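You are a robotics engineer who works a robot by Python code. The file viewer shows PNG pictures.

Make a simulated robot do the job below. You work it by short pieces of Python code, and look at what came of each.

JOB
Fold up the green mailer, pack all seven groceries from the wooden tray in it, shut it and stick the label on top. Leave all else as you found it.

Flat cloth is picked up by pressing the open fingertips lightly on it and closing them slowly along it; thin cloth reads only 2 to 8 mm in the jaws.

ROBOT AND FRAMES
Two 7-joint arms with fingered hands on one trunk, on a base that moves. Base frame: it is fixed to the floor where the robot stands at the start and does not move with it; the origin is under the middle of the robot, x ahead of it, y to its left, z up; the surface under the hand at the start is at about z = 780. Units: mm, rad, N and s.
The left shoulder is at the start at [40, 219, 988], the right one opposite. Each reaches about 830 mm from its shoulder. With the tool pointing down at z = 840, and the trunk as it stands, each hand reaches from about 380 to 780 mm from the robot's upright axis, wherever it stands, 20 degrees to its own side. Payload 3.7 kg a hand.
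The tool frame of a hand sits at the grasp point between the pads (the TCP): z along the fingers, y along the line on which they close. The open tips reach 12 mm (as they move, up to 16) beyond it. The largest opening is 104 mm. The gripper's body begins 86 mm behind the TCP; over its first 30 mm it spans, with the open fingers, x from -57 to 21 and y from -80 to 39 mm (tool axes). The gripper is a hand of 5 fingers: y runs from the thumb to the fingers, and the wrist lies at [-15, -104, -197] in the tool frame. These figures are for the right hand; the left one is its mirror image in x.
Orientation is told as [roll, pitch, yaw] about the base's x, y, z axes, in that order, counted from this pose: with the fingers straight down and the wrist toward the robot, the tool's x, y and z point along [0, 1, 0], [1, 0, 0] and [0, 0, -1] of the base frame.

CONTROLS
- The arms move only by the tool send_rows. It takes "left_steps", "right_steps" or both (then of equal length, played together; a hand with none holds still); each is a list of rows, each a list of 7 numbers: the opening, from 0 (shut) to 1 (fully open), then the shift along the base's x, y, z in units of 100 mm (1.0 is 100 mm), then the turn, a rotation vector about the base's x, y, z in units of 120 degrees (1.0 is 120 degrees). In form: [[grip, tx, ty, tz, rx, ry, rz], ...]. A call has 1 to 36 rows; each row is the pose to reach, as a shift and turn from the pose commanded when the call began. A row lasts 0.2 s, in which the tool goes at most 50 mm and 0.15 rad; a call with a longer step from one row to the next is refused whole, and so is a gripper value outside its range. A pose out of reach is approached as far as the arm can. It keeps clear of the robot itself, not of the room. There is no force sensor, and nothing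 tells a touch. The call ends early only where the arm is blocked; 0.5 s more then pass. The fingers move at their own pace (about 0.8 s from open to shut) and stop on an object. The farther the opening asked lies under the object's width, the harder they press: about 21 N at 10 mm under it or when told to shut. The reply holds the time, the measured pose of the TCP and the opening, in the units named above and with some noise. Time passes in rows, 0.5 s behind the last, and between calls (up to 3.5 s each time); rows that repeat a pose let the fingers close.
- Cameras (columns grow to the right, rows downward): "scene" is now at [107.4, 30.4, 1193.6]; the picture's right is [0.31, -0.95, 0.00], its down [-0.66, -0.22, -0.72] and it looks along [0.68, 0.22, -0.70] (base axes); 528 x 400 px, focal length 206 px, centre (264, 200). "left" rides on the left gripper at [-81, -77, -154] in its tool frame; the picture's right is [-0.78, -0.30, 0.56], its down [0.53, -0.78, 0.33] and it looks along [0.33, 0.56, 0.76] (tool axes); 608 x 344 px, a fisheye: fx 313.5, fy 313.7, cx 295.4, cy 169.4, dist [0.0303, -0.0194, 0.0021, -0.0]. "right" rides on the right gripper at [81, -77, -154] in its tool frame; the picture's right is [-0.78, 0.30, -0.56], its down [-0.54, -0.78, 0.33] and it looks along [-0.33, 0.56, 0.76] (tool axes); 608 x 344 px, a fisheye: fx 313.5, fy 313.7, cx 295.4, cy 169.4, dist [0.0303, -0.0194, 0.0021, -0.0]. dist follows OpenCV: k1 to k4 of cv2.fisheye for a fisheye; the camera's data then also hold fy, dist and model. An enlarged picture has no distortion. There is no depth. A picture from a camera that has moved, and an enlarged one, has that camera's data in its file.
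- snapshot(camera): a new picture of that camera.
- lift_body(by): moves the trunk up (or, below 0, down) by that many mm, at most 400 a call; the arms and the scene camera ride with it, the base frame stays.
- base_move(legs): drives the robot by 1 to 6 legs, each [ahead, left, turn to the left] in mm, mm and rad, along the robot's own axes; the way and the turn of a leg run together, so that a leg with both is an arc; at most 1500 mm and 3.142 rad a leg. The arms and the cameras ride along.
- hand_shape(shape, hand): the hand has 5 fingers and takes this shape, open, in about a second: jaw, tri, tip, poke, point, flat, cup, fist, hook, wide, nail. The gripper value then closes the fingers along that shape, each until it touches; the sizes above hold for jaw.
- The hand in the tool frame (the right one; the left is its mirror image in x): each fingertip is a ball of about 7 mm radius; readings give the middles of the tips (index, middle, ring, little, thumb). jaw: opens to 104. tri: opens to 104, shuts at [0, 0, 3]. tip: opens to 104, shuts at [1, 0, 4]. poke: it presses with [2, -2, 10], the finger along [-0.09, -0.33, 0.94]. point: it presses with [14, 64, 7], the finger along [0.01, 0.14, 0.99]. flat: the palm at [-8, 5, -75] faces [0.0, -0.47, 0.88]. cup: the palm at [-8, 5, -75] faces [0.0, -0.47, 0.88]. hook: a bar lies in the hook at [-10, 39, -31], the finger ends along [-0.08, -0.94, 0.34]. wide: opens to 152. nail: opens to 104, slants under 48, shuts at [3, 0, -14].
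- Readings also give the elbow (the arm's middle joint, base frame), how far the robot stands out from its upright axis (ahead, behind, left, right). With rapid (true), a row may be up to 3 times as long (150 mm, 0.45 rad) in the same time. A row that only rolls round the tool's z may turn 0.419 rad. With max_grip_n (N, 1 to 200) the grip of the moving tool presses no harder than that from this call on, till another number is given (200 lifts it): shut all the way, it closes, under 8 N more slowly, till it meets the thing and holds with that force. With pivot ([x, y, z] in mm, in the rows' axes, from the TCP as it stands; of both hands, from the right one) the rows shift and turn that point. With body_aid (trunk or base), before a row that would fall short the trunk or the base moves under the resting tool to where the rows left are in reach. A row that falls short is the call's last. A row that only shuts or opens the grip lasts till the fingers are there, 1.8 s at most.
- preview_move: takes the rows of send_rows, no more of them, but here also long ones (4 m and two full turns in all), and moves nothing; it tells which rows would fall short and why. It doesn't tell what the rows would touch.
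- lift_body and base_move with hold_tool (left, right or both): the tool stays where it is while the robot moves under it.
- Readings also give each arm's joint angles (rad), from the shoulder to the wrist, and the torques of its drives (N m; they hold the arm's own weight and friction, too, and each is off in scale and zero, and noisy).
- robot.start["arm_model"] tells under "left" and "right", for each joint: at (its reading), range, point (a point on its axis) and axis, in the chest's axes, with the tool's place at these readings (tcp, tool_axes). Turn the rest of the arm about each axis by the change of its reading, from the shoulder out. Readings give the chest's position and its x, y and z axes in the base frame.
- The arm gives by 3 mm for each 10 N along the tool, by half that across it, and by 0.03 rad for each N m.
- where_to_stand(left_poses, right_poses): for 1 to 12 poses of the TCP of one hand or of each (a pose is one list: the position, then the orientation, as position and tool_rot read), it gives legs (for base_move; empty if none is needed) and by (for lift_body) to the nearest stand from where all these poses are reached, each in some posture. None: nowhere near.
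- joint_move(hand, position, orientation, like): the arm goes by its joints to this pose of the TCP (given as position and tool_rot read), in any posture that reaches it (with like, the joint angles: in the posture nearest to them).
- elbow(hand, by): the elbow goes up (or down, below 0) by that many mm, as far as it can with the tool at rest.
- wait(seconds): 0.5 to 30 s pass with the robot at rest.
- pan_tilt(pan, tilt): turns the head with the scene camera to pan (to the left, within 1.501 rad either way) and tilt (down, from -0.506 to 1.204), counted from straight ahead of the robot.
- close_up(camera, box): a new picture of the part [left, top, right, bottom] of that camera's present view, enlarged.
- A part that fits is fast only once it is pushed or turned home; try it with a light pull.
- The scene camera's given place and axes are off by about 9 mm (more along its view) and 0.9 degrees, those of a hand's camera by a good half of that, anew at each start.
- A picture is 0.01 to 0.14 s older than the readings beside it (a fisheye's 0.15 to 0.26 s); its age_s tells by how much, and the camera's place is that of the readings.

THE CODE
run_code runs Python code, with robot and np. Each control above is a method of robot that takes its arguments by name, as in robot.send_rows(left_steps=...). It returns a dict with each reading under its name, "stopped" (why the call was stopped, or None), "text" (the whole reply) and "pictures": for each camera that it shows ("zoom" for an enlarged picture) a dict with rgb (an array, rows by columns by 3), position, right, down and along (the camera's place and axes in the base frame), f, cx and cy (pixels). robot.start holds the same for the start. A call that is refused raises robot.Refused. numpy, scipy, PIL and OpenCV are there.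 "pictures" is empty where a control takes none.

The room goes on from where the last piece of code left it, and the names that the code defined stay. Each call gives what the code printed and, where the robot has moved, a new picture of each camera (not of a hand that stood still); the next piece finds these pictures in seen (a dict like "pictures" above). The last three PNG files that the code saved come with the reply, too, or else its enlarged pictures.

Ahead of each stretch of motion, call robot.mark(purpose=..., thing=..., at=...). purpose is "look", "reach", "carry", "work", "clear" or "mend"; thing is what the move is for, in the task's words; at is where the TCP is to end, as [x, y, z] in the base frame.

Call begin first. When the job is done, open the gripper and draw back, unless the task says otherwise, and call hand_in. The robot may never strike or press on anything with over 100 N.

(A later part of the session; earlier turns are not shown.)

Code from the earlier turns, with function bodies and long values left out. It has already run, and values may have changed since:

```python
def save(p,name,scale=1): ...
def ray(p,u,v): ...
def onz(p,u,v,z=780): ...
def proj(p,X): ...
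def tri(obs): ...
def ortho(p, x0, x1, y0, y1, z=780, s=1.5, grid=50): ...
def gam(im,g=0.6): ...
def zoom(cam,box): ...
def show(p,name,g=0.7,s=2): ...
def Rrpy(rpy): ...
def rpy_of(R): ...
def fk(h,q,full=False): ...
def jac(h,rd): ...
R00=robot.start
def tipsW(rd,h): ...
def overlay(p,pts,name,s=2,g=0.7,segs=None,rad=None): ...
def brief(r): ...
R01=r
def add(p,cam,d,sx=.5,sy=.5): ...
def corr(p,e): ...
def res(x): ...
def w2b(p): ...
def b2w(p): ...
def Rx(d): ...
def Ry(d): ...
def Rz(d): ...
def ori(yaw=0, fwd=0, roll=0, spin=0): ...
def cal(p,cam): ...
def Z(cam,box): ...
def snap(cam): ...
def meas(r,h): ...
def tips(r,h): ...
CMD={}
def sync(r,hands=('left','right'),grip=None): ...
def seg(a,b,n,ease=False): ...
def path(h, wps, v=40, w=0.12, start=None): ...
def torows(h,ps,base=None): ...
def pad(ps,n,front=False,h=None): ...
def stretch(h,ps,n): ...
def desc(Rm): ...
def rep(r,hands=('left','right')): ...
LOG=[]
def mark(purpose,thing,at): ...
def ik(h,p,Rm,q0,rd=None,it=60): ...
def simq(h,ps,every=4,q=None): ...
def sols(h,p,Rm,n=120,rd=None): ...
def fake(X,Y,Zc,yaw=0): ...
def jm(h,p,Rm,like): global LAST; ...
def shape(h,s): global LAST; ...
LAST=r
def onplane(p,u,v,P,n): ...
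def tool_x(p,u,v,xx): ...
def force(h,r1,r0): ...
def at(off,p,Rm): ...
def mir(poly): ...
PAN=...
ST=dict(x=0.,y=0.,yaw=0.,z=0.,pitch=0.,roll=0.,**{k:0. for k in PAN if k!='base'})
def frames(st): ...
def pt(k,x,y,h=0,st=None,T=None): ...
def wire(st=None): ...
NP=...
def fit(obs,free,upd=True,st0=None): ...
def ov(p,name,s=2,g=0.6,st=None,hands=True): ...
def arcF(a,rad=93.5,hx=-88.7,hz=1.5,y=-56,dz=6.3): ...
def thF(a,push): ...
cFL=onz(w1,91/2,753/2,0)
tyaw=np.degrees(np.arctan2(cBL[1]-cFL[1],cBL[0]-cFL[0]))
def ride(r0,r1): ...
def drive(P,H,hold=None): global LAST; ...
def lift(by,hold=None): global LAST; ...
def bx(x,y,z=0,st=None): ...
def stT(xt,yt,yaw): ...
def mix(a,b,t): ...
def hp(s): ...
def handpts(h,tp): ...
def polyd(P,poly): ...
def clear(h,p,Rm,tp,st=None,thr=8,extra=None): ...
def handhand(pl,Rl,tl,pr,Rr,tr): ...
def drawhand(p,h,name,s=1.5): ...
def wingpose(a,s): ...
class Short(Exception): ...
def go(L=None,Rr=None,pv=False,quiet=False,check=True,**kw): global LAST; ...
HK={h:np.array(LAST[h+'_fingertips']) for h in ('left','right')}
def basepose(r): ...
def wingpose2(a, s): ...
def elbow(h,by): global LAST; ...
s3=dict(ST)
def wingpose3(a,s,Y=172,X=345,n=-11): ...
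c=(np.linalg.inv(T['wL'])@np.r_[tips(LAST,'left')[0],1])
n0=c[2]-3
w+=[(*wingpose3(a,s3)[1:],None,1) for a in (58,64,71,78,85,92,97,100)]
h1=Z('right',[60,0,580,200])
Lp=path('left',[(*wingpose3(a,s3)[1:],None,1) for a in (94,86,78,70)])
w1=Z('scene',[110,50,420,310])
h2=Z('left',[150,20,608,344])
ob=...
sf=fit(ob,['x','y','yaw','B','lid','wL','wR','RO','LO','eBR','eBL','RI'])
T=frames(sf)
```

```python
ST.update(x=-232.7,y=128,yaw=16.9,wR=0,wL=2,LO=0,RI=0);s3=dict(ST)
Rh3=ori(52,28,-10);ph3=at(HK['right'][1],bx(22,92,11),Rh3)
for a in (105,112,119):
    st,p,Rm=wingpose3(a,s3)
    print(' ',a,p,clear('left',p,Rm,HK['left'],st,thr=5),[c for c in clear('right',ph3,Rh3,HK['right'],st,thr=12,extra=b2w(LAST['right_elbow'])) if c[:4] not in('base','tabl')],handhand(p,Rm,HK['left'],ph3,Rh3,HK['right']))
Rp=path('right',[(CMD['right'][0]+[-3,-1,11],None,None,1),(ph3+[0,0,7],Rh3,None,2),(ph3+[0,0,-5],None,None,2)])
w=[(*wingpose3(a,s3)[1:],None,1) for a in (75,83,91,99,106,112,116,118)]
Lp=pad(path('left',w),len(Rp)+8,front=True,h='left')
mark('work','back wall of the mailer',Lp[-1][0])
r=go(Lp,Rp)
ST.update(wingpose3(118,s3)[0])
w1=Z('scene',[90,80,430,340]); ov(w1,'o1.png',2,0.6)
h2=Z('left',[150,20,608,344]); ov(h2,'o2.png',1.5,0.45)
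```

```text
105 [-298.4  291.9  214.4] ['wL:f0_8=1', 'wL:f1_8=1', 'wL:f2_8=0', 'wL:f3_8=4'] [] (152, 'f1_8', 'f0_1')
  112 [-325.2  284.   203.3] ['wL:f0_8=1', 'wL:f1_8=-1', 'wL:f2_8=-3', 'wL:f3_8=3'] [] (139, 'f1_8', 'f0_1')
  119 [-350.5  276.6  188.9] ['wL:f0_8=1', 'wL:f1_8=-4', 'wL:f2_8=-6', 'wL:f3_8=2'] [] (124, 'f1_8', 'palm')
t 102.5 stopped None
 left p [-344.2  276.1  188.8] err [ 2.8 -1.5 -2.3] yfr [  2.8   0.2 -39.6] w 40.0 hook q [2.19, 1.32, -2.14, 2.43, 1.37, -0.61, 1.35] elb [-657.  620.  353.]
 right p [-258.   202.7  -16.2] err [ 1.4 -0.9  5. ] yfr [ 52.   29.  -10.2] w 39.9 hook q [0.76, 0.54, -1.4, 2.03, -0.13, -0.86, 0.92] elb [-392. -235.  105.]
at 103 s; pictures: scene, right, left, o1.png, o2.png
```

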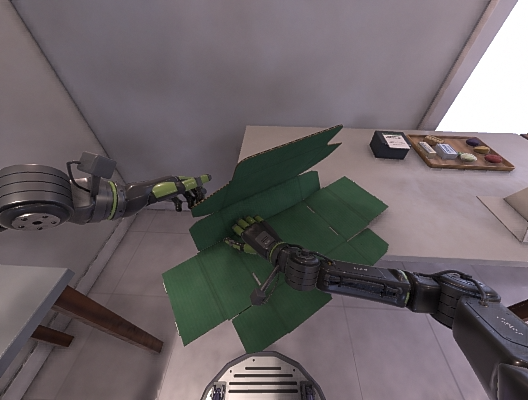

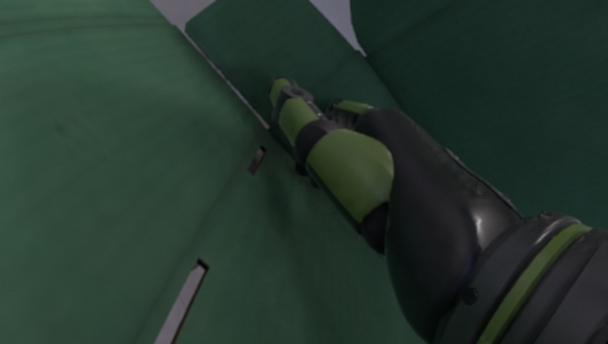

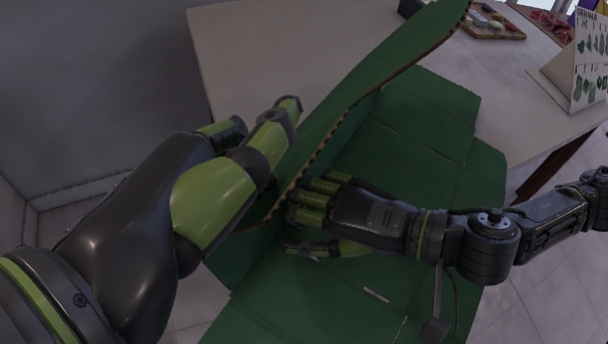

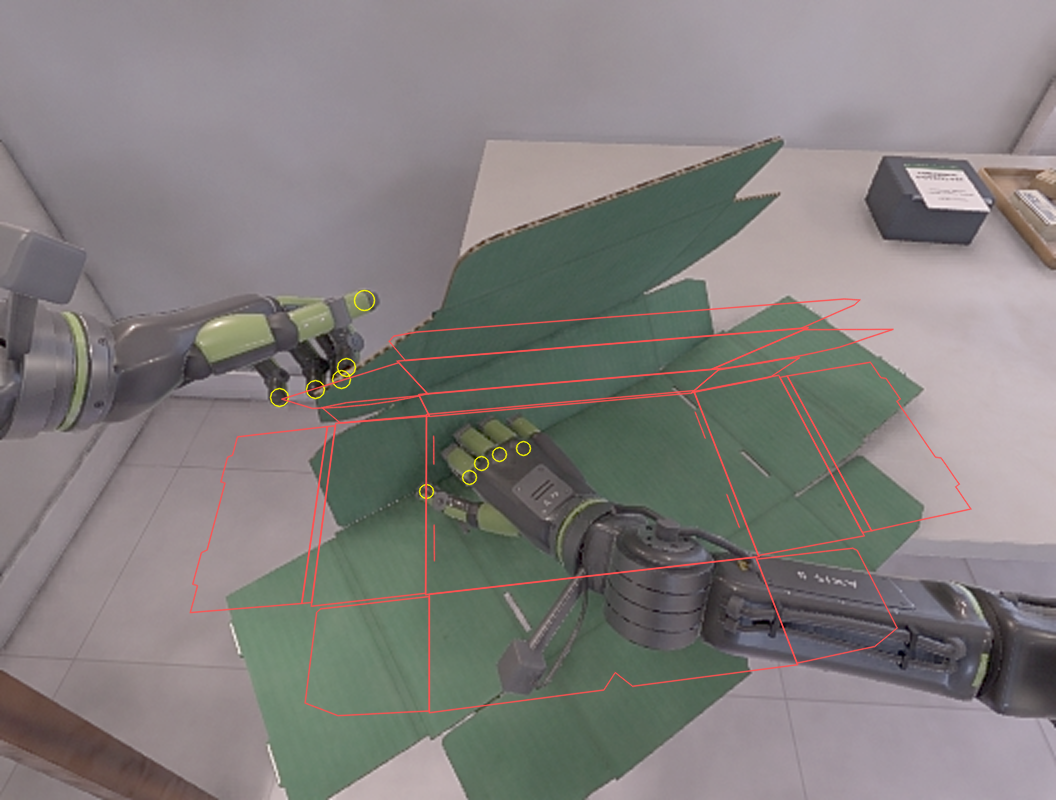

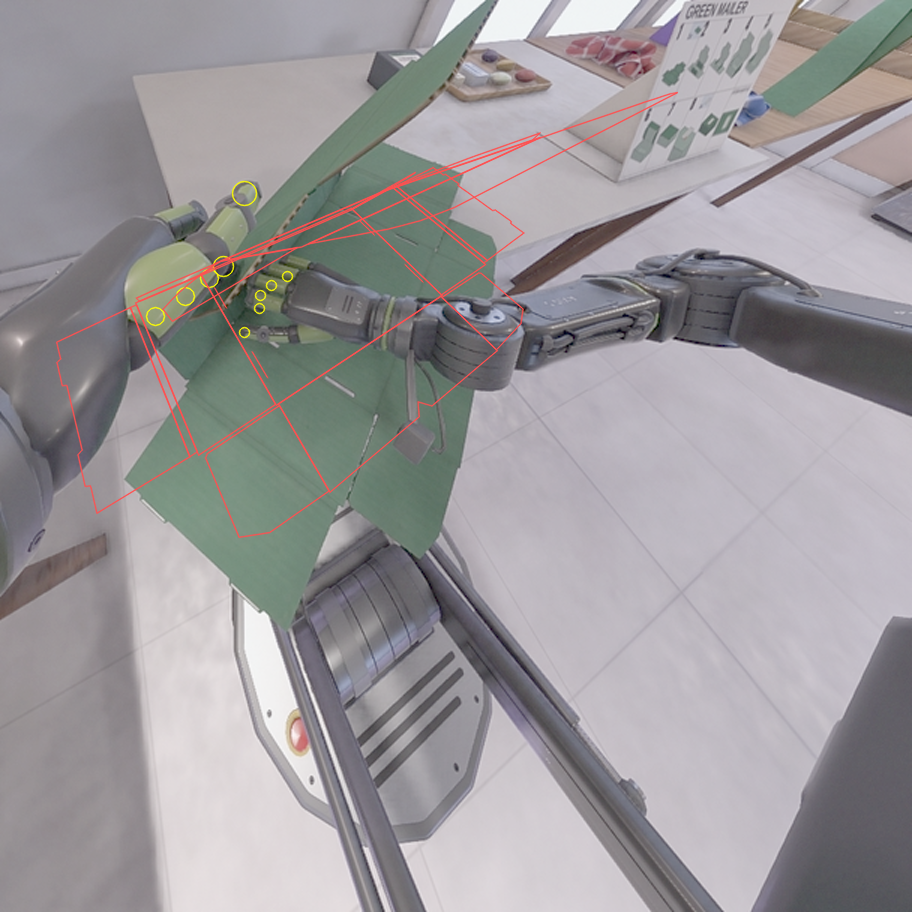

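```python
w2=Z('scene',[140,105,430,365]); show(w2,'o1.png',0.55)
show(h2,'o2.png',0.45,1.5)
h1=Z('right',[60,0,480,300]); show(h1,'o3.png',0.45,1.5)
```

```text
at 103 s; pictures: o1.png, o2.png, o3.png
```

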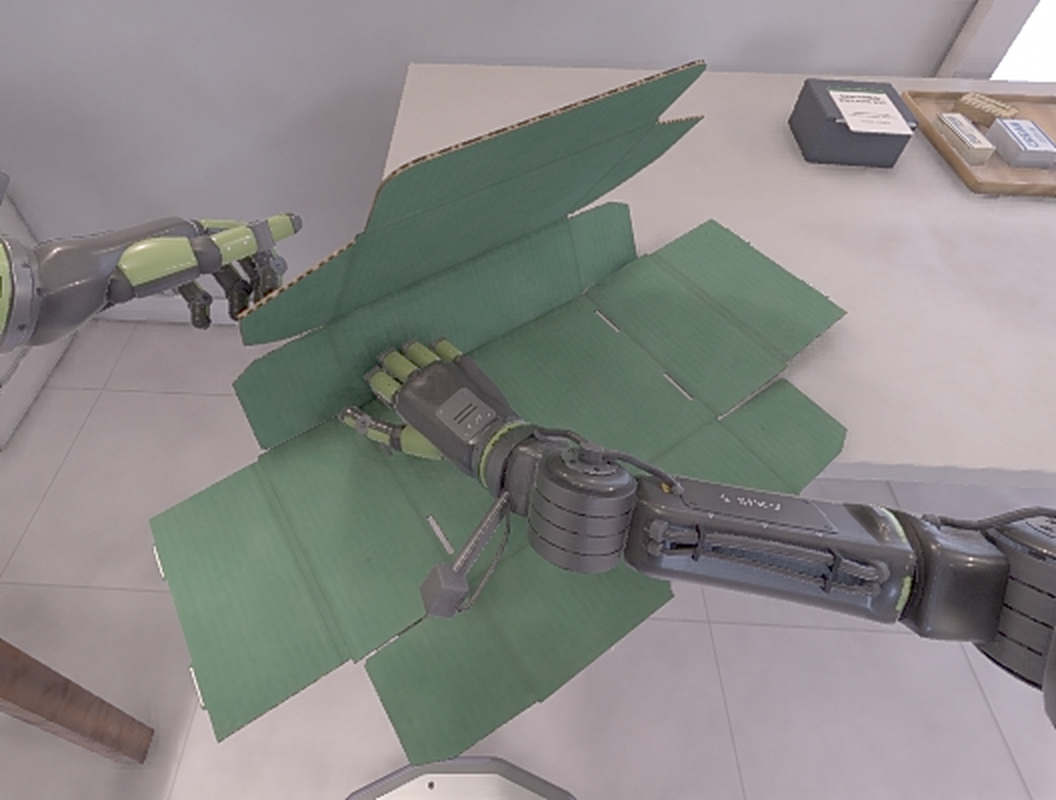

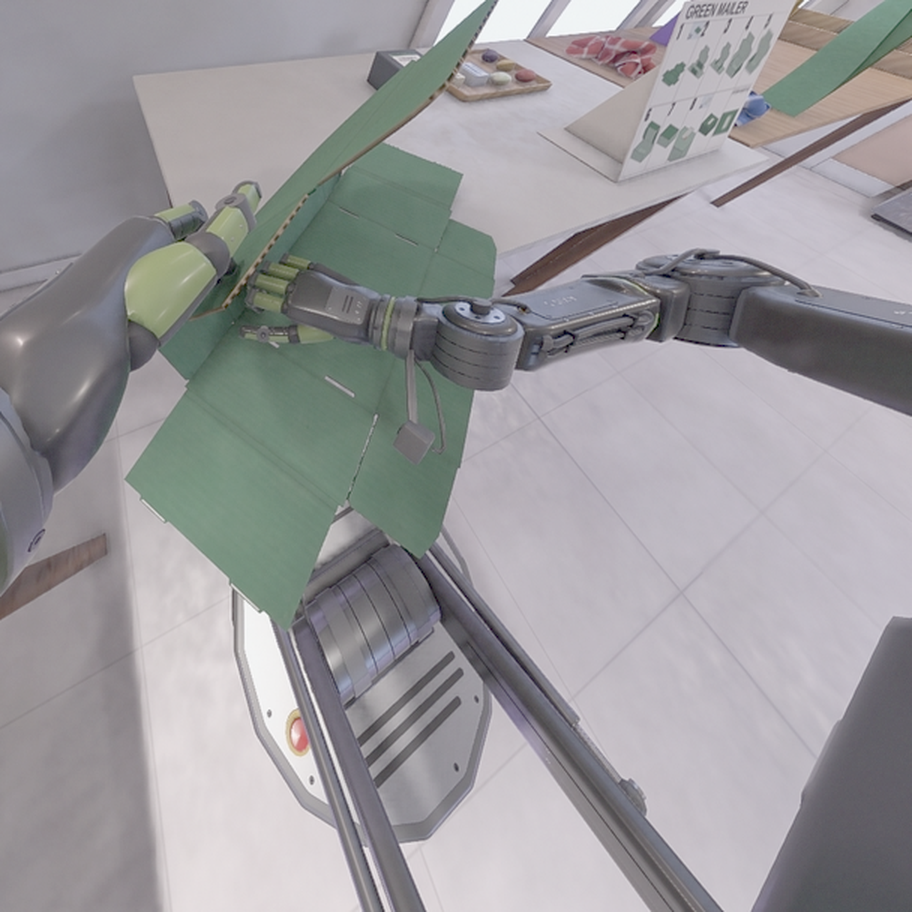

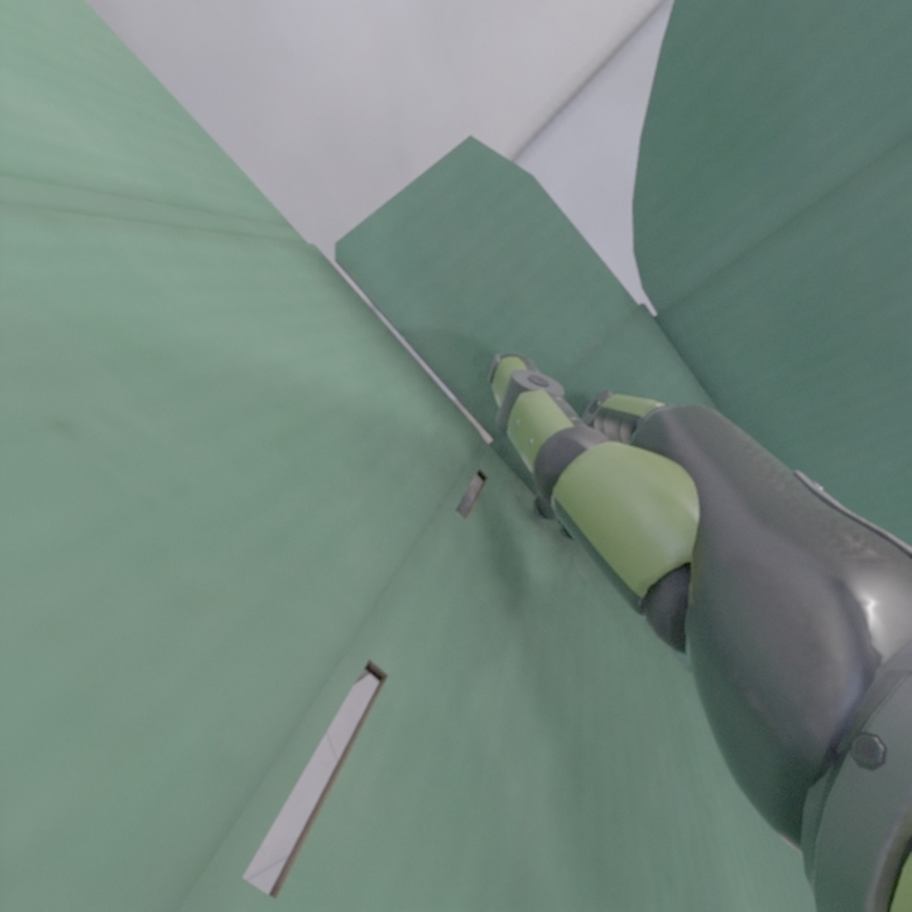

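```python
ob=[(w2,2,dict(sLFf=(429,516),sLFn=(451,554),sRBf=(596,310),sRBn=(620,332),sRFf=(666,373),sRFn=(692,400),FRc=(718,418),BRc=(584,292),LIb=(149,523),LIf=(219,741),RIb=(712,219),RIf=(847,312),eFL1=(414,765),FWl=(541,702),eBL1=(233,382),eBR1=(628,205),lidLc=(328,324),lidRc=(569,214),lidLf=(361,234),wR2=(703,117),wL1=(243,345),wL2=(239,317))),
(h1,1.5,dict(BLc=(492,442),sLBf=(482,473),sLBn=(462,515),sLFf=(376,668),sLFn=(260,888),eBL1=(470,136),lidLc=(656,317))),
(h2,1.5,dict(sLFf=(326,378),sLFn=(354,396),FLc=(376,415),LIb=(125,481),LIf=(287,629),eFL1=(419,556),RIb=(383,143),RIf=(462,174)))]
ST.update(B=90,yaw=45,x=-260,y=110)
sf=fit(ob,['x','y','yaw','B','lid','wL','wR','RO','LO','eBR','eBL','pitch','roll','z'])
def cog(st):
    T=frames(st);M=0;C=0
    for k,v in PAN.items():
        V=np.array(v[3],float);V2=np.roll(V,-1,0);cr=V[:,0]*V2[:,1]-V2[:,0]*V[:,1];A=cr.sum()/2;c=((V+V2)*cr[:,None]).sum(0)/(6*A)
        M+=abs(A);C=C+abs(A)*pt(k,*c,T=T)
    return C/M
def toT(p): return (np.asarray(p)-cFL)@Rz(tyaw)
print('cog T',toT(cog(ST)),'centre',toT(pt('base',0,0)),'holder',toT(tips(LAST,'right')[:2]))
T=frames(sf);print((np.linalg.inv(T['wL'])@np.c_[tips(LAST,'left'),np.ones(5)].T).T);print((np.linalg.inv(T['base'])@np.c_[tips(LAST,'right'),np.ones(5)].T).T)
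for b in (73,80,90): print(b,toT(cog(dict(ST,B=b,lid=0))))
print({k:toT(pt(*NP[k])).round() for k in ('FLc','FRc','BLc','BRc')})
```

```text
{'x': -236.3, 'y': 92.4, 'yaw': 42.9, 'B': 64.0, 'lid': 53.7, 'wL': 6.5, 'wR': 0.9, 'RO': 8.9, 'LO': -2.0, 'eBR': -6.7, 'eBL': -0.3, 'pitch': -0.9, 'roll': 0.1, 'z': -3.1} res {'sLFf': 0.7, 'sLFn': 0.5, 'sRBf': 1.3, 'sRBn': 1.3, 'sRFf': 1.5, 'sRFn': 0.5, 'FRc': 1.1, 'BRc': 1.6, 'LIb': 2.6, 'LIf': 2.3, 'RIb': 27.6, 'RIf': 5.5, 'eFL1': 4.3, 'FWl': 0.6, 'eBL1': 1.6, 'eBR1': 1.4, 'lidLc': 1.9, 'lidRc': 7.2, 'lidLf': 1.7, 'wR2': 1.8, 'wL1': 3.6, 'wL2': 2.6, 'BLc': 1.6, 'sLBf': 0.4, 'sLBn': 1.0, 'FLc': 0.6}
cog T [  53.  -183.3   64.8] centre [  36.1 -195.5   -0.1] holder [[ 34.6 -59.2  12.1]
 [ 51.6 -68.1  11.1]]
[[329.6 190.5  -6.9   1. ]
 [310.3 194.9  -7.2   1. ]
 [300.6 212.4 -12.5   1. ]
 [296.9 234.5 -20.5   1. ]
 [370.2 165.6 -27.8   1. ]]
[[ 78.5 111.7  13.8   1. ]
 [ 87.1  94.4  12.8   1. ]
 [ 81.8  76.7  19.6   1. ]
 [ 69.1  57.4  29.7   1. ]
 [ 71.8 157.2  36.2   1. ]]
73 [  71.6 -170.    70.3]
80 [  64.6 -175.    72.1]
90 [  54.5 -182.3   72.9]
{'FLc': array([-126., -138.,   -1.]), 'FRc': array([  38., -368.,   -2.]), 'BLc': array([ 34., -24.,   2.]), 'BRc': array([ 198., -253.,    1.])}
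at 103 s; pictures: none, as the robot has not moved
```

```python
ST.update(pitch=0,roll=0,z=0,wR=0,LO=0);s4=dict(ST)
Rm=CMD['left'][1];T=frames(s4)
def lp(lid,B,Y,R):
    st=dict(s4,lid=lid,B=B);P=pt('wL',329,Y,-10,st=st);p=at(HK['left'][0],P,R);print(p,clear('left',p,R,HK['left'],st,thr=3));return p
w=[]
for lid,B,Y,yw in ((45,64,190,6),(33,64,192,11),(21,63,197,16),(10,62,206,20),(3,61,228,22)):
    R=ori(yw,3,-38);w.append((lp(lid,B,Y,R),R,None,1))
w.append((w[-1][0]+Rz(43)@[-5,35,-5],None,None,2))
Lp=path('left',w)
mark('clear','lid of the mailer',Lp[-1][0])
r=go(Lp)
w2=Z('scene',[130,70,430,365]); show(w2,'o1.png',0.55)
h2=Z('left',[150,20,608,344]);show(h2,'o2.png',0.45,1.5)
h1=Z('right',[60,0,480,300]); show(h1,'o3.png',0.45,1.5)
```

```text
[-326.3  289.2  195.6] ['wL:f0_8=-0']
[-306.5  306.8  201.6] ['wL:f0_8=-0']
[-285.5  329.5  200.8] ['wL:f0_8=-0']
[-269.7  353.3  194.2] ['wL:f0_8=-0']
[-271.7  379.8  187.3] []
t 104.4 stopped None
 left p [-298.2  400.2  178.8] err [ 1.  -1.9 -3.5] yfr [ 22.1   2.8 -38.4] w 39.7 hook q [2.21, 1.51, -2.17, 2.29, 1.21, -0.73, 1.42] elb [-708.  624.  319.]
at 104 s; pictures: scene, left, o1.png, o2.png, o3.png
```

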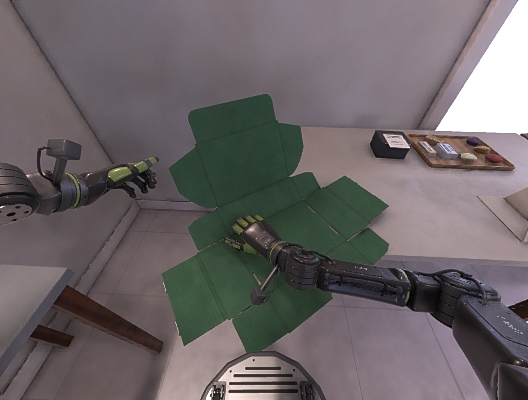

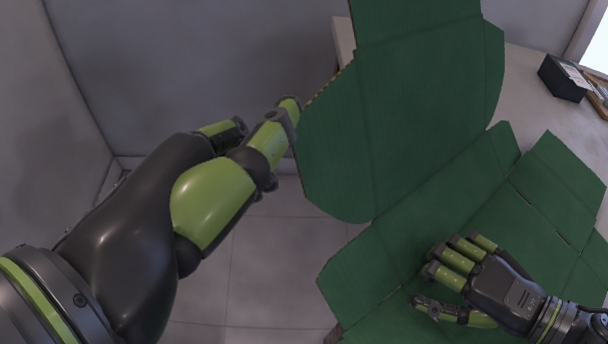

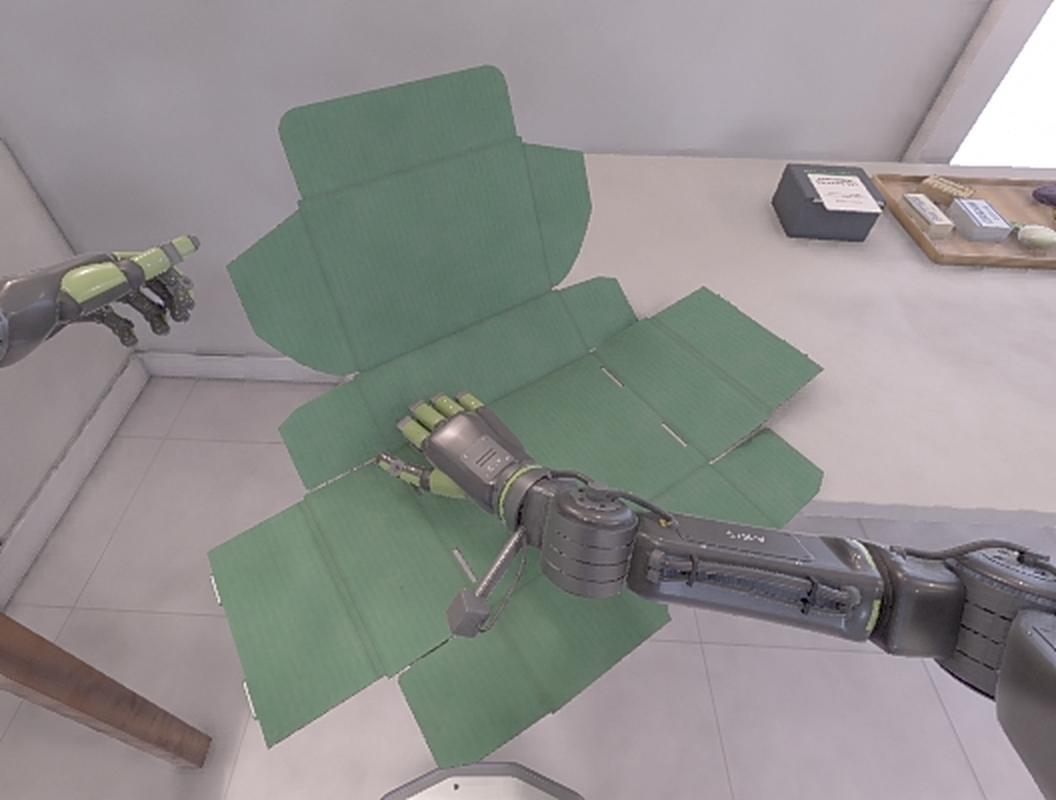

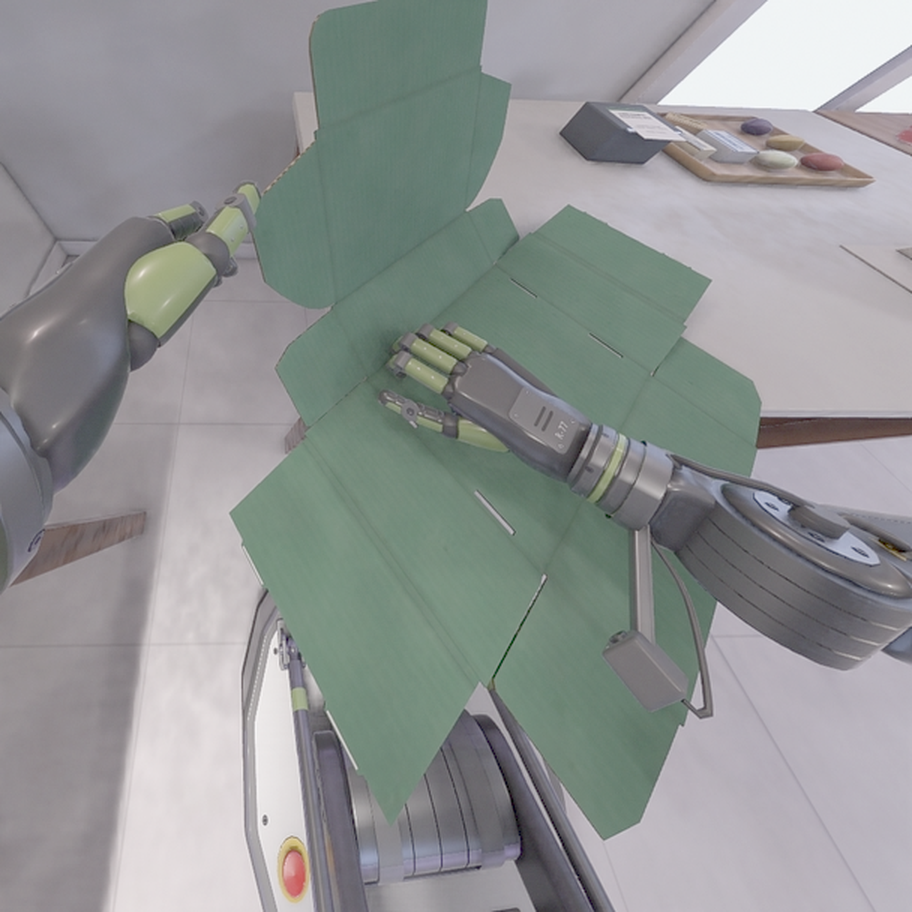

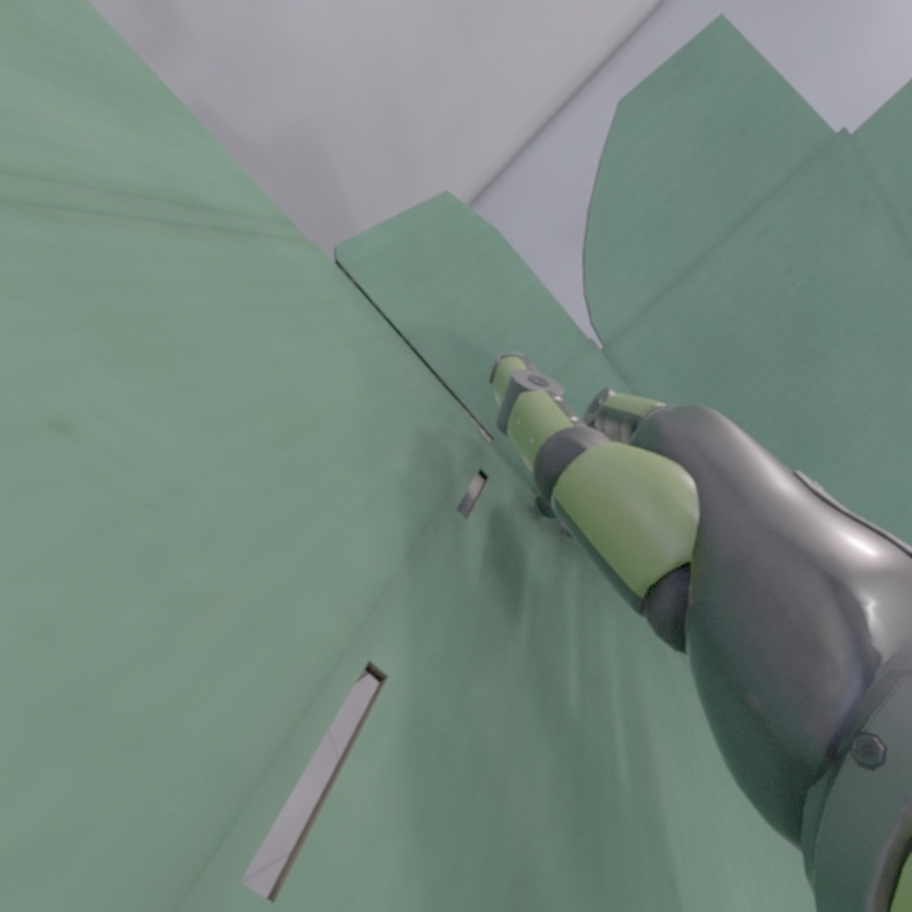

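```python
ob=[(w2,2,dict(sLFf=(455,549),sLFn=(476,584),sRBf=(602,366),sRBn=(625,387),sRFf=(665,423),sRFn=(687,446),FRc=(709,464),BRc=(590,352),LIb=(208,554),LIf=(269,748),RIb=(704,286),RIf=(823,369),eBL1=(278,427),eBR1=(615,278),lidLc=(359,373),lidRc=(552,288),lidLf=(299,201),lidRf=(520,137),wR2=(583,153),wR1=(591,207),wL1=(255,332),wL2=(226,265),eFR1=(822,471))),
(h1,1.5,dict(BLc=(494,441),sLBf=(482,473),sLBn=(462,515),eBL1=(447,191),lidLc=(603,349),wL1=(619,102),wL2=(722,15),lidLf=(845,128))),
(h2,1.5,dict(sLFf=(476,492),sLFn=(514,533),FLc=(545,575),LIb=(229,514),LIf=(391,822),eFL1=(605,840),RIb=(569,205),RIf=(712,280),eBL1=(276,368),eBR1=(500,198),wR2=(511,84),lidLc=(333,307)))]
ST.update(B=40,lid=25)
sf=fit(ob,['x','y','yaw','B','lid','wL','wR','RO','LO','eBR','eBL','pitch','roll','z'])
print(toT(cog(ST)))
```

```text
{'x': -238.0, 'y': 92.3, 'yaw': 42.9, 'B': 35.2, 'lid': 28.5, 'wL': 1.8, 'wR': 0.4, 'RO': 9.8, 'LO': -1.7, 'eBR': -2.1, 'eBL': -1.4, 'pitch': -0.5, 'roll': 0.2, 'z': -0.6} res {'sLFf': 0.1, 'sLFn': 0.8, 'sRBf': 2.0, 'sRBn': 3.0, 'sRFf': 1.6, 'sRFn': 0.8, 'FRc': 2.3, 'BRc': 1.2, 'LIb': 2.3, 'LIf': 3.8, 'RIb': 6.3, 'RIf': 2.9, 'eBL1': 1.7, 'eBR1': 1.4, 'lidLc': 7.0, 'lidRc': 1.6, 'lidLf': 3.4, 'lidRf': 4.7, 'wR2': 1.2, 'wR1': 4.2, 'wL1': 1.3, 'wL2': 2.6, 'eFR1': 4.0, 'BLc': 2.9, 'sLBf': 3.2, 'sLBn': 2.9, 'FLc': 0.3, 'eFL1': 1.4}
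[  89.9 -155.6   57.6]
at 104 s; pictures: none, as the robot has not moved
```

```python
def regress(h,rd):
    P,Q,pts,axs=fk(h,rd[h+'_joint angles'],True);g=np.array([0,0,9.81]);A=np.zeros((3,4+3))
    for j in range(3):
        a=axs[4+j];pj=pts[4+j]
        A[j,0]=a@np.cross((P-pj)/1000,g)
        for k in range(3): A[j,1+k]=a@np.cross(Q[:,k]/1000*100,g)
        A[j,4+j]=1
    return A,np.array(rd[h+'_joint torques'][4:]),(P,Q,pts,axs)
AL=[R00,R01]+LOG
for i,rd in enumerate(AL):
    print(i,rd['time'],rd['left_shape'],b2w(rd['left_position']).round(),rd['left_joint torques'][3:],'|',rd['right_joint torques'])
```

```text
0 0.0 jaw [-254.   52.  208.] [-2.47, -0.43, 1.04, 0.16] | [16.13, 2.8, 5.88, -1.56, -0.6, -0.08, 0.0]
1 9.9 jaw [-249.  363.  308.] [-2.81, -0.43, 1.03, 0.17] | [16.24, 2.62, 6.0, -1.6, -0.61, -0.06, 0.0]
2 21.5 jaw [-197.  362.  436.] [-2.39, -0.57, 0.95, 0.14] | [7.28, 3.45, 3.21, 5.29, -0.64, 0.77, 0.03]
3 26.8 jaw [  8. 110.  16.] [4.82, 0.48, 1.04, 0.15] | [6.81, 2.67, 2.46, 5.91, -0.7, 0.62, 0.01]
4 27.7 jaw [  9. 110.  13.] [3.81, 0.31, 0.88, 0.1] | [6.32, 2.61, 2.41, 5.64, -0.78, 0.75, 0.05]
5 28.3 jaw [ 10. 110.  14.] [2.95, 0.04, 0.78, 0.08] | [6.76, 1.97, 2.37, 5.17, -0.51, 0.65, -0.02]
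6 29.4 jaw [ 11. 109.  13.] [3.33, 0.27, 0.0, 0.18] | [8.14, 2.91, 3.3, 4.65, -0.92, 0.8, 0.03]
7 31.4 jaw [ 10. 109.  13.] [3.33, 0.16, 0.34, 0.13] | [7.79, 2.0, 2.92, 5.67, -0.62, 0.77, 0.03]
8 36.9 jaw [ 10. 109.  13.] [2.32, -0.05, 0.17, 0.06] | [8.15, 1.36, 2.3, 5.43, -0.55, 0.62, 0.02]
9 38.4 jaw [ 10. 109.  13.] [2.04, -0.02, -0.22, 0.04] | [9.79, 1.21, 3.89, 5.13, -0.94, 1.03, 0.04]
10 41.0 jaw [ 12. 109.  12.] [2.56, 0.19, -0.13, 0.13] | [8.95, 2.24, 3.1, 5.89, -0.48, 0.76, -0.04]
11 50.6 jaw [ 13. 111.  13.] [2.54, 0.19, -0.59, 0.16] | [9.56, 1.01, 3.02, 5.75, -0.66, 0.68, 0.01]
12 58.9 jaw [-190.  270.  208.] [4.66, -0.59, 1.29, 0.1] | [11.77, 6.99, 5.23, 3.43, -0.57, 0.91, 0.02]
13 69.0 hook [ 87. 268. -13.] [5.73, -0.45, 1.25, 0.14] | [16.17, 8.49, 4.94, 4.33, 0.1, 1.24, 0.08]
14 69.8 hook [ 87. 268. -17.] [4.61, -0.42, 1.03, 0.14] | [15.02, 7.61, 3.95, 2.92, 0.16, 1.02, 0.02]
15 72.2 hook [-160.  278.  -16.] [5.15, -0.67, 0.81, 0.12] | [6.11, 11.53, 4.32, 3.66, 0.03, 0.51, 0.0]
16 74.3 hook [ 92. 366.  28.] [5.52, 0.37, 1.48, 0.11] | [6.12, 7.8, 2.86, 4.59, 0.09, 0.92, -0.04]
17 76.6 hook [110. 350. -11.] [5.61, 0.5, 0.75, 0.09] | [6.78, 8.8, 4.84, 4.53, -0.24, 1.19, 0.03]
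18 77.3 hook [109. 349. -11.] [5.82, 0.57, 0.75, 0.1] | [6.35, 8.58, 5.11, 4.6, -0.27, 1.23, 0.05]
19 83.7 hook [ 83. 350. -47.] [-1.14, 0.06, 1.25, 0.08] | [6.23, 9.96, 4.75, 3.97, 0.07, 1.27, 0.03]
20 84.4 hook [ 83. 350. -47.] [-1.04, 0.09, 1.22, 0.07] | [4.82, 10.26, 3.51, 3.26, 0.1, 0.85, -0.01]
21 85.9 hook [ 62. 338.  68.] [-1.5, -0.06, 0.97, -0.02] | [4.53, 9.53, 2.2, 1.68, 0.2, -0.09, -0.06]
22 87.8 hook [-60. 313. 202.] [-2.87, 0.04, 1.8, 0.08] | [3.85, 10.35, 2.33, 0.21, -0.17, -0.43, -0.06]
23 90.0 hook [-59. 313. 202.] [-3.19, 0.03, 1.54, 0.07] | [6.46, 1.1, 1.69, 4.65, 0.01, 0.84, 0.02]
24 97.4 hook [-278.  297.  219.] [-0.92, -0.14, 1.48, 0.1] | [11.86, 2.97, 4.87, 2.4, -0.12, 0.3, 0.01]
25 98.9 hook [-153.  333.  215.] [-1.57, -0.24, 1.56, 0.16] | [11.34, 2.27, 4.38, 2.63, 0.1, 0.54, 0.05]
26 102.5 hook [-344.  276.  189.] [-0.54, -0.21, 1.43, 0.03] | [9.98, 2.36, 3.64, 3.1, -0.02, 0.32, -0.01]
27 104.4 hook [-298.  400.  179.] [-0.37, -0.29, 1.2, 0.08] | [9.73, 2.74, 3.8, 3.61, -0.15, 0.47, 0.04]
at 104 s; pictures: none, as the robot has not moved
```

```python
ST.update(pitch=0,roll=0,z=0,wR=0,wL=1,LO=-1,eBL=0,eBR=-2,RO=9.3);s5=dict(ST)
JAW={'left':np.array(R00['left_fingertips']),'right':np.array(R00['right_fingertips'])}
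HK['right']=np.array(LAST['right_fingertips'])
piv=bx(-118,-172)
def rotst(s,c,d):
    p=c+Rz(d)@(np.array([s['x'],s['y'],0])-c);return dict(s,x=p[0],y=p[1],yaw=s['yaw']+d)
s6=rotst(s5,piv,-35.7);print(toT([s6['x'],s6['y'],0]),toT(piv))
Rpv=ori(30,24,0);ppv=at(HK['right'][1],piv+[0,0,11],Rpv)
Rp=path('right',[(CMD['right'][0]+[-8,-10,22],None,None,2),(ppv+[0,0,25],Rpv,None,8),(ppv+[0,0,3],None,None,2),(ppv+[0,0,-7],None,None,2)])
def thL(d,out=0,z=-12):
    s=rotst(s5,piv,d);R=ori(np.interp(-d,[0,36],[-45,-15]),15);return s,at(JAW['left'][4],bx(74,343+out,z,s),R),R
_,p0,Rl0=thL(0,16)
Lp=path('left',[(p0+[0,10,110],ori(-20,12,-15),1.0),(p0+[0,0,30],Rl0,None),(p0,None,None,2)])
L2=path('left',[(*thL(-d)[1:],None,1) for d in (0,1.5,4.5,8.5,13,17.5,22,26.5,30.5,34,35.7)],start=Lp[-1])
go(Lp+L2,Rp,pv=True)
simq('left',Lp+L2,4);simq('right',Rp,3)
for x in Lp[::2]: print(clear('left',x[0],x[1],JAW['left'],thr=10))
for d in (0,12,24,36): s,p,R=thL(-d);print(d,clear('left',p,R,JAW['left'],s,thr=10),clear('right',ppv,Rpv,HK['right'],s,thr=8))
for x in Rp[::2]: print(clear('right',x[0],x[1],HK['right'],thr=8))
```

```text
[ 156.9 -232.1    0. ] [  38.8 -404.     0. ]
25 rows every row is in reach

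0 [-311.9  398.3  172.8] [2.21, 1.56, -2.18, 2.3, 1.26, -0.71, 1.23] 0.0 [-719.  622.  311.]
4 [-362.5  383.4  134.7] [2.17, 1.68, -2.21, 2.37, 1.42, -0.68, 0.59] 0.0 [-751.  617.  287.]
8 [-387.8  372.    83.6] [2.08, 1.68, -2.32, 2.37, 1.53, -0.56, -0.01] 0.0 [-754.  616.  285.]
12 [-387.8  366.    20.6] [1.97, 1.53, -2.47, 2.26, 1.7, -0.31, -0.55] 0.0 [-715.  623.  302.]
16 [-333.9  371.9    5.6] [1.91, 1.3, -2.48, 2.11, 1.68, -0.13, -0.38] 0.001 [-646.  621.  324.]
20 [-160.9  410.5    5.6] [1.71, 0.9, -2.25, 1.57, 1.94, -0.1, -0.28] 0.0 [-524.  578.  324.]
24 [-26.7 406.4   5.6] [1.54, 0.53, -2.09, 0.97, 2.08, -0.22, -0.24] 0.0 [-434.  497.  290.]
0 [-263.4  198.6  -10.2] [0.78, 0.55, -1.4, 2.06, -0.09, -0.9, 0.9] 0.0 [-389. -236.  109.]
3 [-259.9  115.1    3.3] [0.73, 0.8, -1.34, 2.23, -0.07, -0.88, 0.98] 0.0 [-417. -309.  135.]
6 [-248.8   -2.7    7.1] [0.62, 1.18, -1.23, 2.32, -0.08, -0.7, 1.18] 0.0 [-477. -392.  199.]
9 [-237.6 -120.5   10.9] [0.49, 1.53, -1.13, 2.27, -0.23, -0.44, 1.55] 0.0 [-534. -433.  283.]
12 [-237.6 -120.5  -16.1] [0.45, 1.48, -1.15, 2.21, -0.37, -0.44, 1.64] 0.0 [-529. -430.  267.]
13 [-237.6 -120.5  -21.1] [0.44, 1.47, -1.15, 2.2, -0.39, -0.44, 1.66] 0.0 [-528. -429.  264.]
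[]
[]
[]
[]
[]
[]
[]
0 ['eBL:f1_8=9', 'eBL:f2_8=2', 'LO:f0_8=9', 'LO:f1_8=8', 'LI:th9=0'] ['eFR:f0_8=5', 'eFR:f1_8=1', 'eFR:f2_8=3', 'table:f1_8=4']
12 ['eBL:f0_8=-2', 'eBL:f1_7=2', 'LI:th9=-0'] ['eFR:f0_8=5', 'eFR:f1_8=1', 'eFR:f2_8=3', 'table:f1_8=4']
24 ['LI:th9=-0'] ['eFR:f0_8=5', 'eFR:f1_8=1', 'eFR:f2_8=3', 'table:f1_8=4']
36 ['LI:th9=-1'] ['eFR:f0_8=5', 'eFR:f1_8=1', 'eFR:f2_8=3', 'table:f1_8=4']
['base:f1_8=8']
[]
[]
[]
[]
[]
['eFR:f0_8=3', 'eFR:f1_8=-1', 'eFR:f2_8=1', 'table:f1_8=2']
at 104 s; pictures: scene
```

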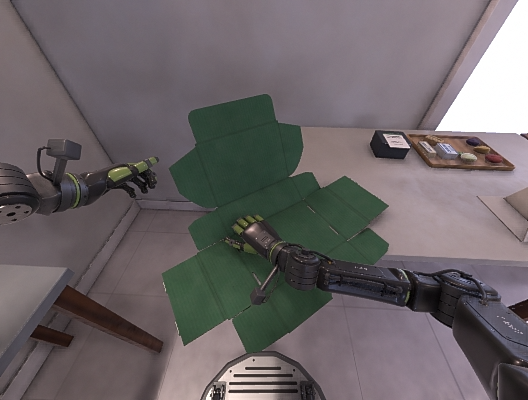

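```python
def thL(d,out=0,z=-12):
    s=rotst(s5,piv,d);R=ori(np.interp(-d,[0,36],[-10,-8]),17,np.interp(-d,[0,36],[-18,-5]));return s,at(JAW['left'][4],bx(74,343+out,z,s),R),R
for d in (0,6,12,24,36): s,p,R=thL(-d);print(d,clear('left',p,R,JAW['left'],s,thr=10))
_,p0,Rl0=thL(0,16)
mark('mend','green mailer, to swing it back onto the table',p0)
shape('left','jaw');r=elbow('left',-170)
Lp=path('left',[(p0+[0,10,110],ori(0,12,-25),1.0),(p0+[0,0,30],Rl0,None),(p0,None,None,2)])
L2=path('left',[(*thL(-d)[1:],None,1) for d in (0,1.5,4.5,8.5,13,17.5,22,26.5,30.5,34,35.7)],start=Lp[-1])
go(Lp+L2,Rp,pv=True);simq('left',Lp+L2,4)
```

```text
0 ['LI:th9=3']
6 ['LI:th9=3']
12 ['LI:th9=2']
24 ['LI:th9=1']
36 ['LI:th9=-0']
left jaw 95.9 [[-4.9, 56.9, 3.2], [11.3, 57.3, 3.4], [28.3, 57.5, 0.5], [44.0, 58.8, -20.1], [-8.1, -53.4, 3.0]]
t 108.7 stopped None
 left p [-298.1  400.6  178.4] err [ 1.2 -1.4 -3.9] yfr [ 22.3   2.8 -38.2] w 100.5 jaw q [0.28, 1.18, -0.02, 2.29, 1.17, -1.14, 1.21] elb [-688.  607.  194.]
20 rows every row is in reach

0 [-317.4  404.6  165.9] [0.05, 1.22, 0.15, 2.32, 1.21, -1.05, 1.07] 0.0 [-715.  605.  203.]
4 [-371.9  409.    89.9] [-0.44, 1.0, 0.46, 2.38, 1.22, -0.95, 0.43] 0.0 [-788.  565.  152.]
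8 [-371.9  402.3    6.5] [-0.49, 0.91, 0.24, 2.26, 1.13, -0.73, 0.13] 0.0 [-804.  542.  129.]
12 [-283.8  415.5    6.8] [-0.02, 0.89, -0.09, 2.04, 1.03, -0.82, 0.18] 0.0 [-714.  551.  106.]
16 [-112.7  429.1    7.3] [0.62, 0.6, -0.42, 1.44, 0.91, -0.89, -0.01] 0.0 [-550.  505.  101.]
19 [-25.7 415.2   7.5] [0.89, 0.39, -0.51, 1.01, 0.85, -0.81, -0.15] 0.0 [-469.  457.  132.]
at 109 s; pictures: scene, left
```

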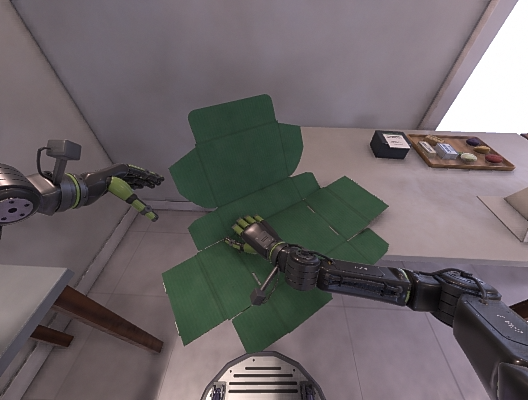

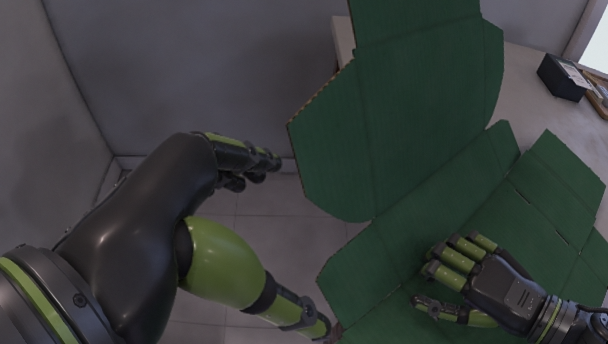

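```python
print(LAST['left_fingertips'])
r=go(Lp,Rp)
print(tips(r,'left')[4],tips(r,'right')[:3])
w2=Z('scene',[130,70,430,365]); ov(w2,'o1.png',2,0.55)
```

```text
[[-5.3, 58.0, 3.1], [10.6, 59.4, 4.0], [27.6, 58.8, -0.9], [42.3, 57.4, -19.6], [-0.2, -59.7, 0.7]]
t 112.4 stopped None
 left p [-371.3  400.5    4.2] err [ 0.6 -1.8 -2.3] yfr [ -9.6  17.1 -18.1] w 100.5 jaw q [-0.49, 0.88, 0.23, 2.26, 1.1, -0.74, 0.13] elb [-806.  540.  124.]
 right p [-237.  -122.   -15.2] err [ 0.6 -1.6  5.9] yfr [30.2 25.3 -0.6] w 39.9 hook q [0.39, 1.48, -1.11, 2.2, -0.45, -0.44, 1.7] elb [-530. -431.  267.]
[-428.4  404.2  -13.1] [[-220.3 -102.7   14.2]
 [-207.5 -115.8   10.1]
 [-205.  -135.3   13.3]]
at 112 s; pictures: scene, right, left, o1.png
```

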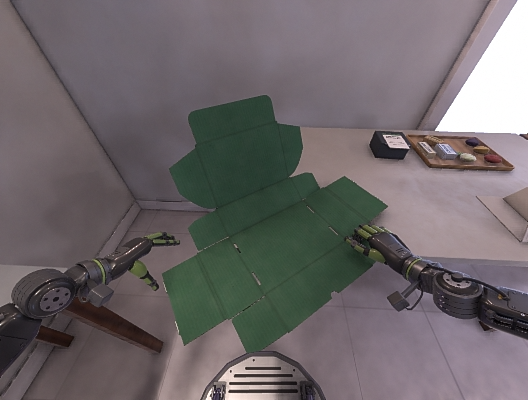

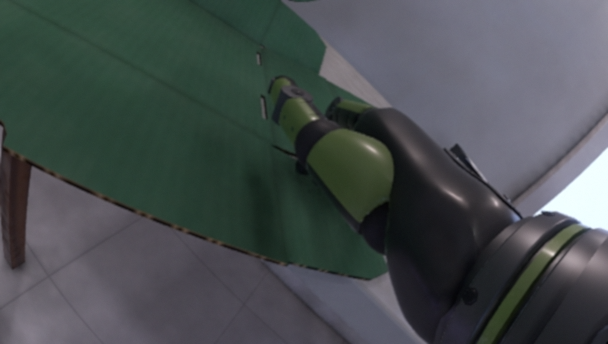

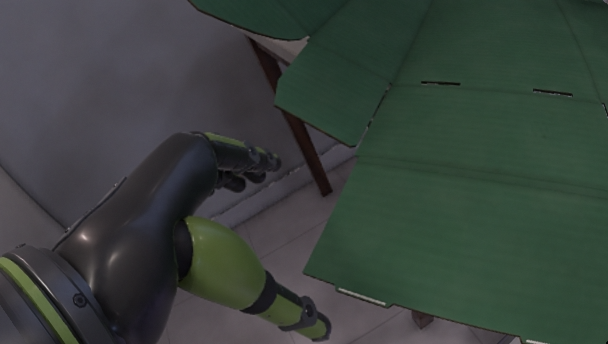

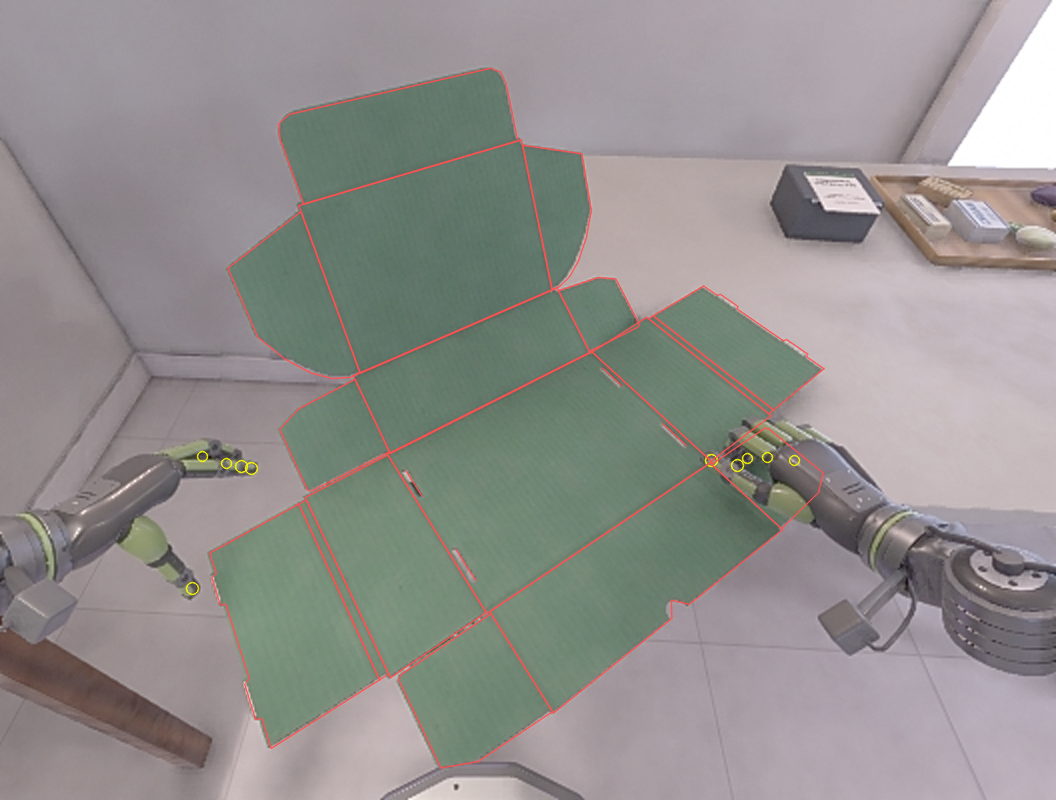

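```python
mark('mend','green mailer, to swing it back onto the table',L2[-1][0])
r=go(L2)
ST.update(s6)
w2=Z('scene',[160,70,430,300]); ov(w2,'o1.png',2,0.55)
```

```text
t 115.1 stopped None
 left p [-26.1 412.6   6. ] err [-0.4 -2.7 -1.5] yfr [-8.  16.9 -5.1] w 99.1 jaw q [0.88, 0.38, -0.49, 1.01, 0.84, -0.81, -0.16] elb [-469.  455.  134.]
at 115 s; pictures: scene, left, o1.png
```

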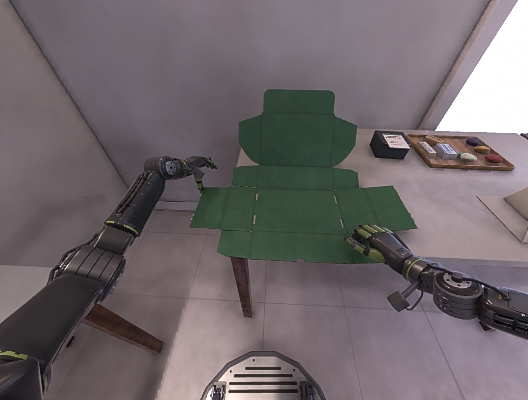

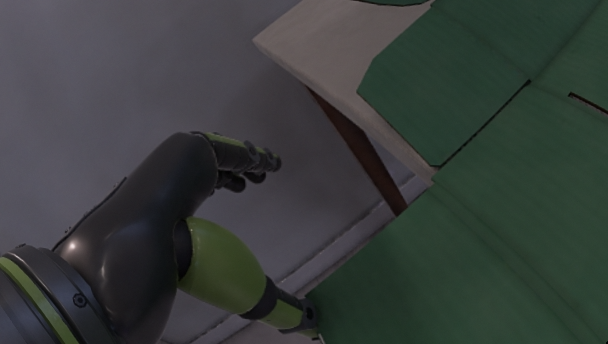

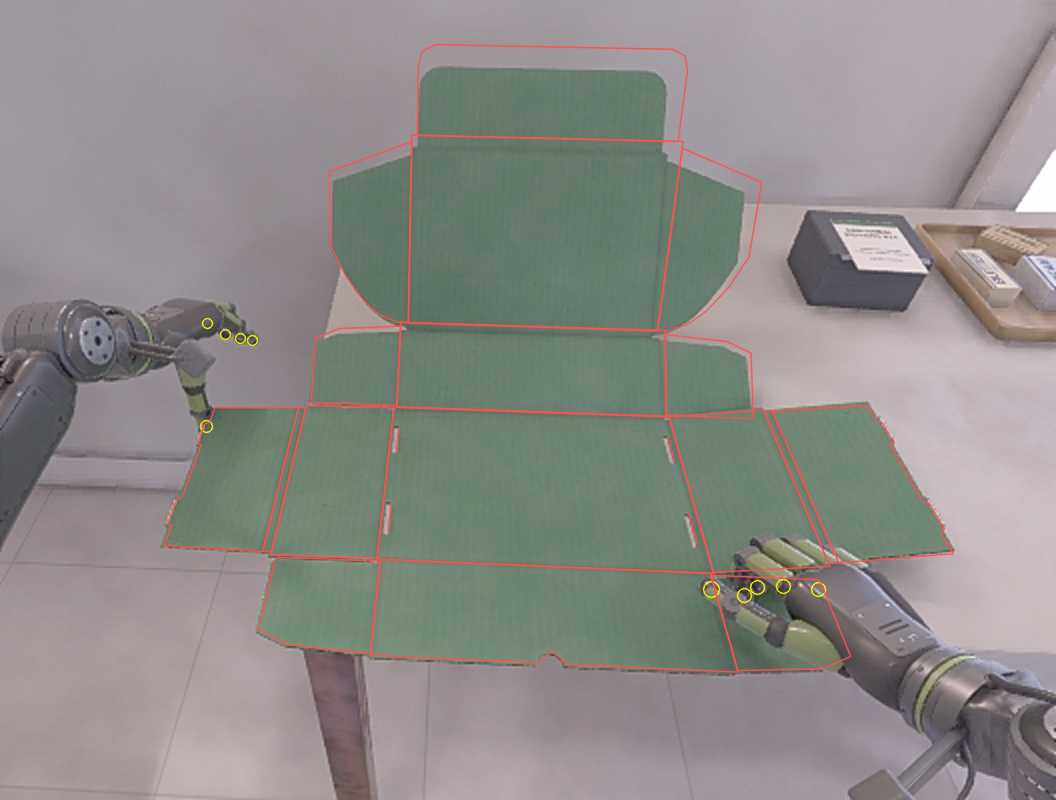

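```python
show(w2,'o1.png',0.55)
h2=Z('left',[250,0,608,250]);show(h2,'o2.png',0.45,1.5)
h1=Z('right',[150,0,450,200]); show(h1,'o3.png',0.45,1.5)
```

```text
at 115 s; pictures: o1.png, o2.png, o3.png
```

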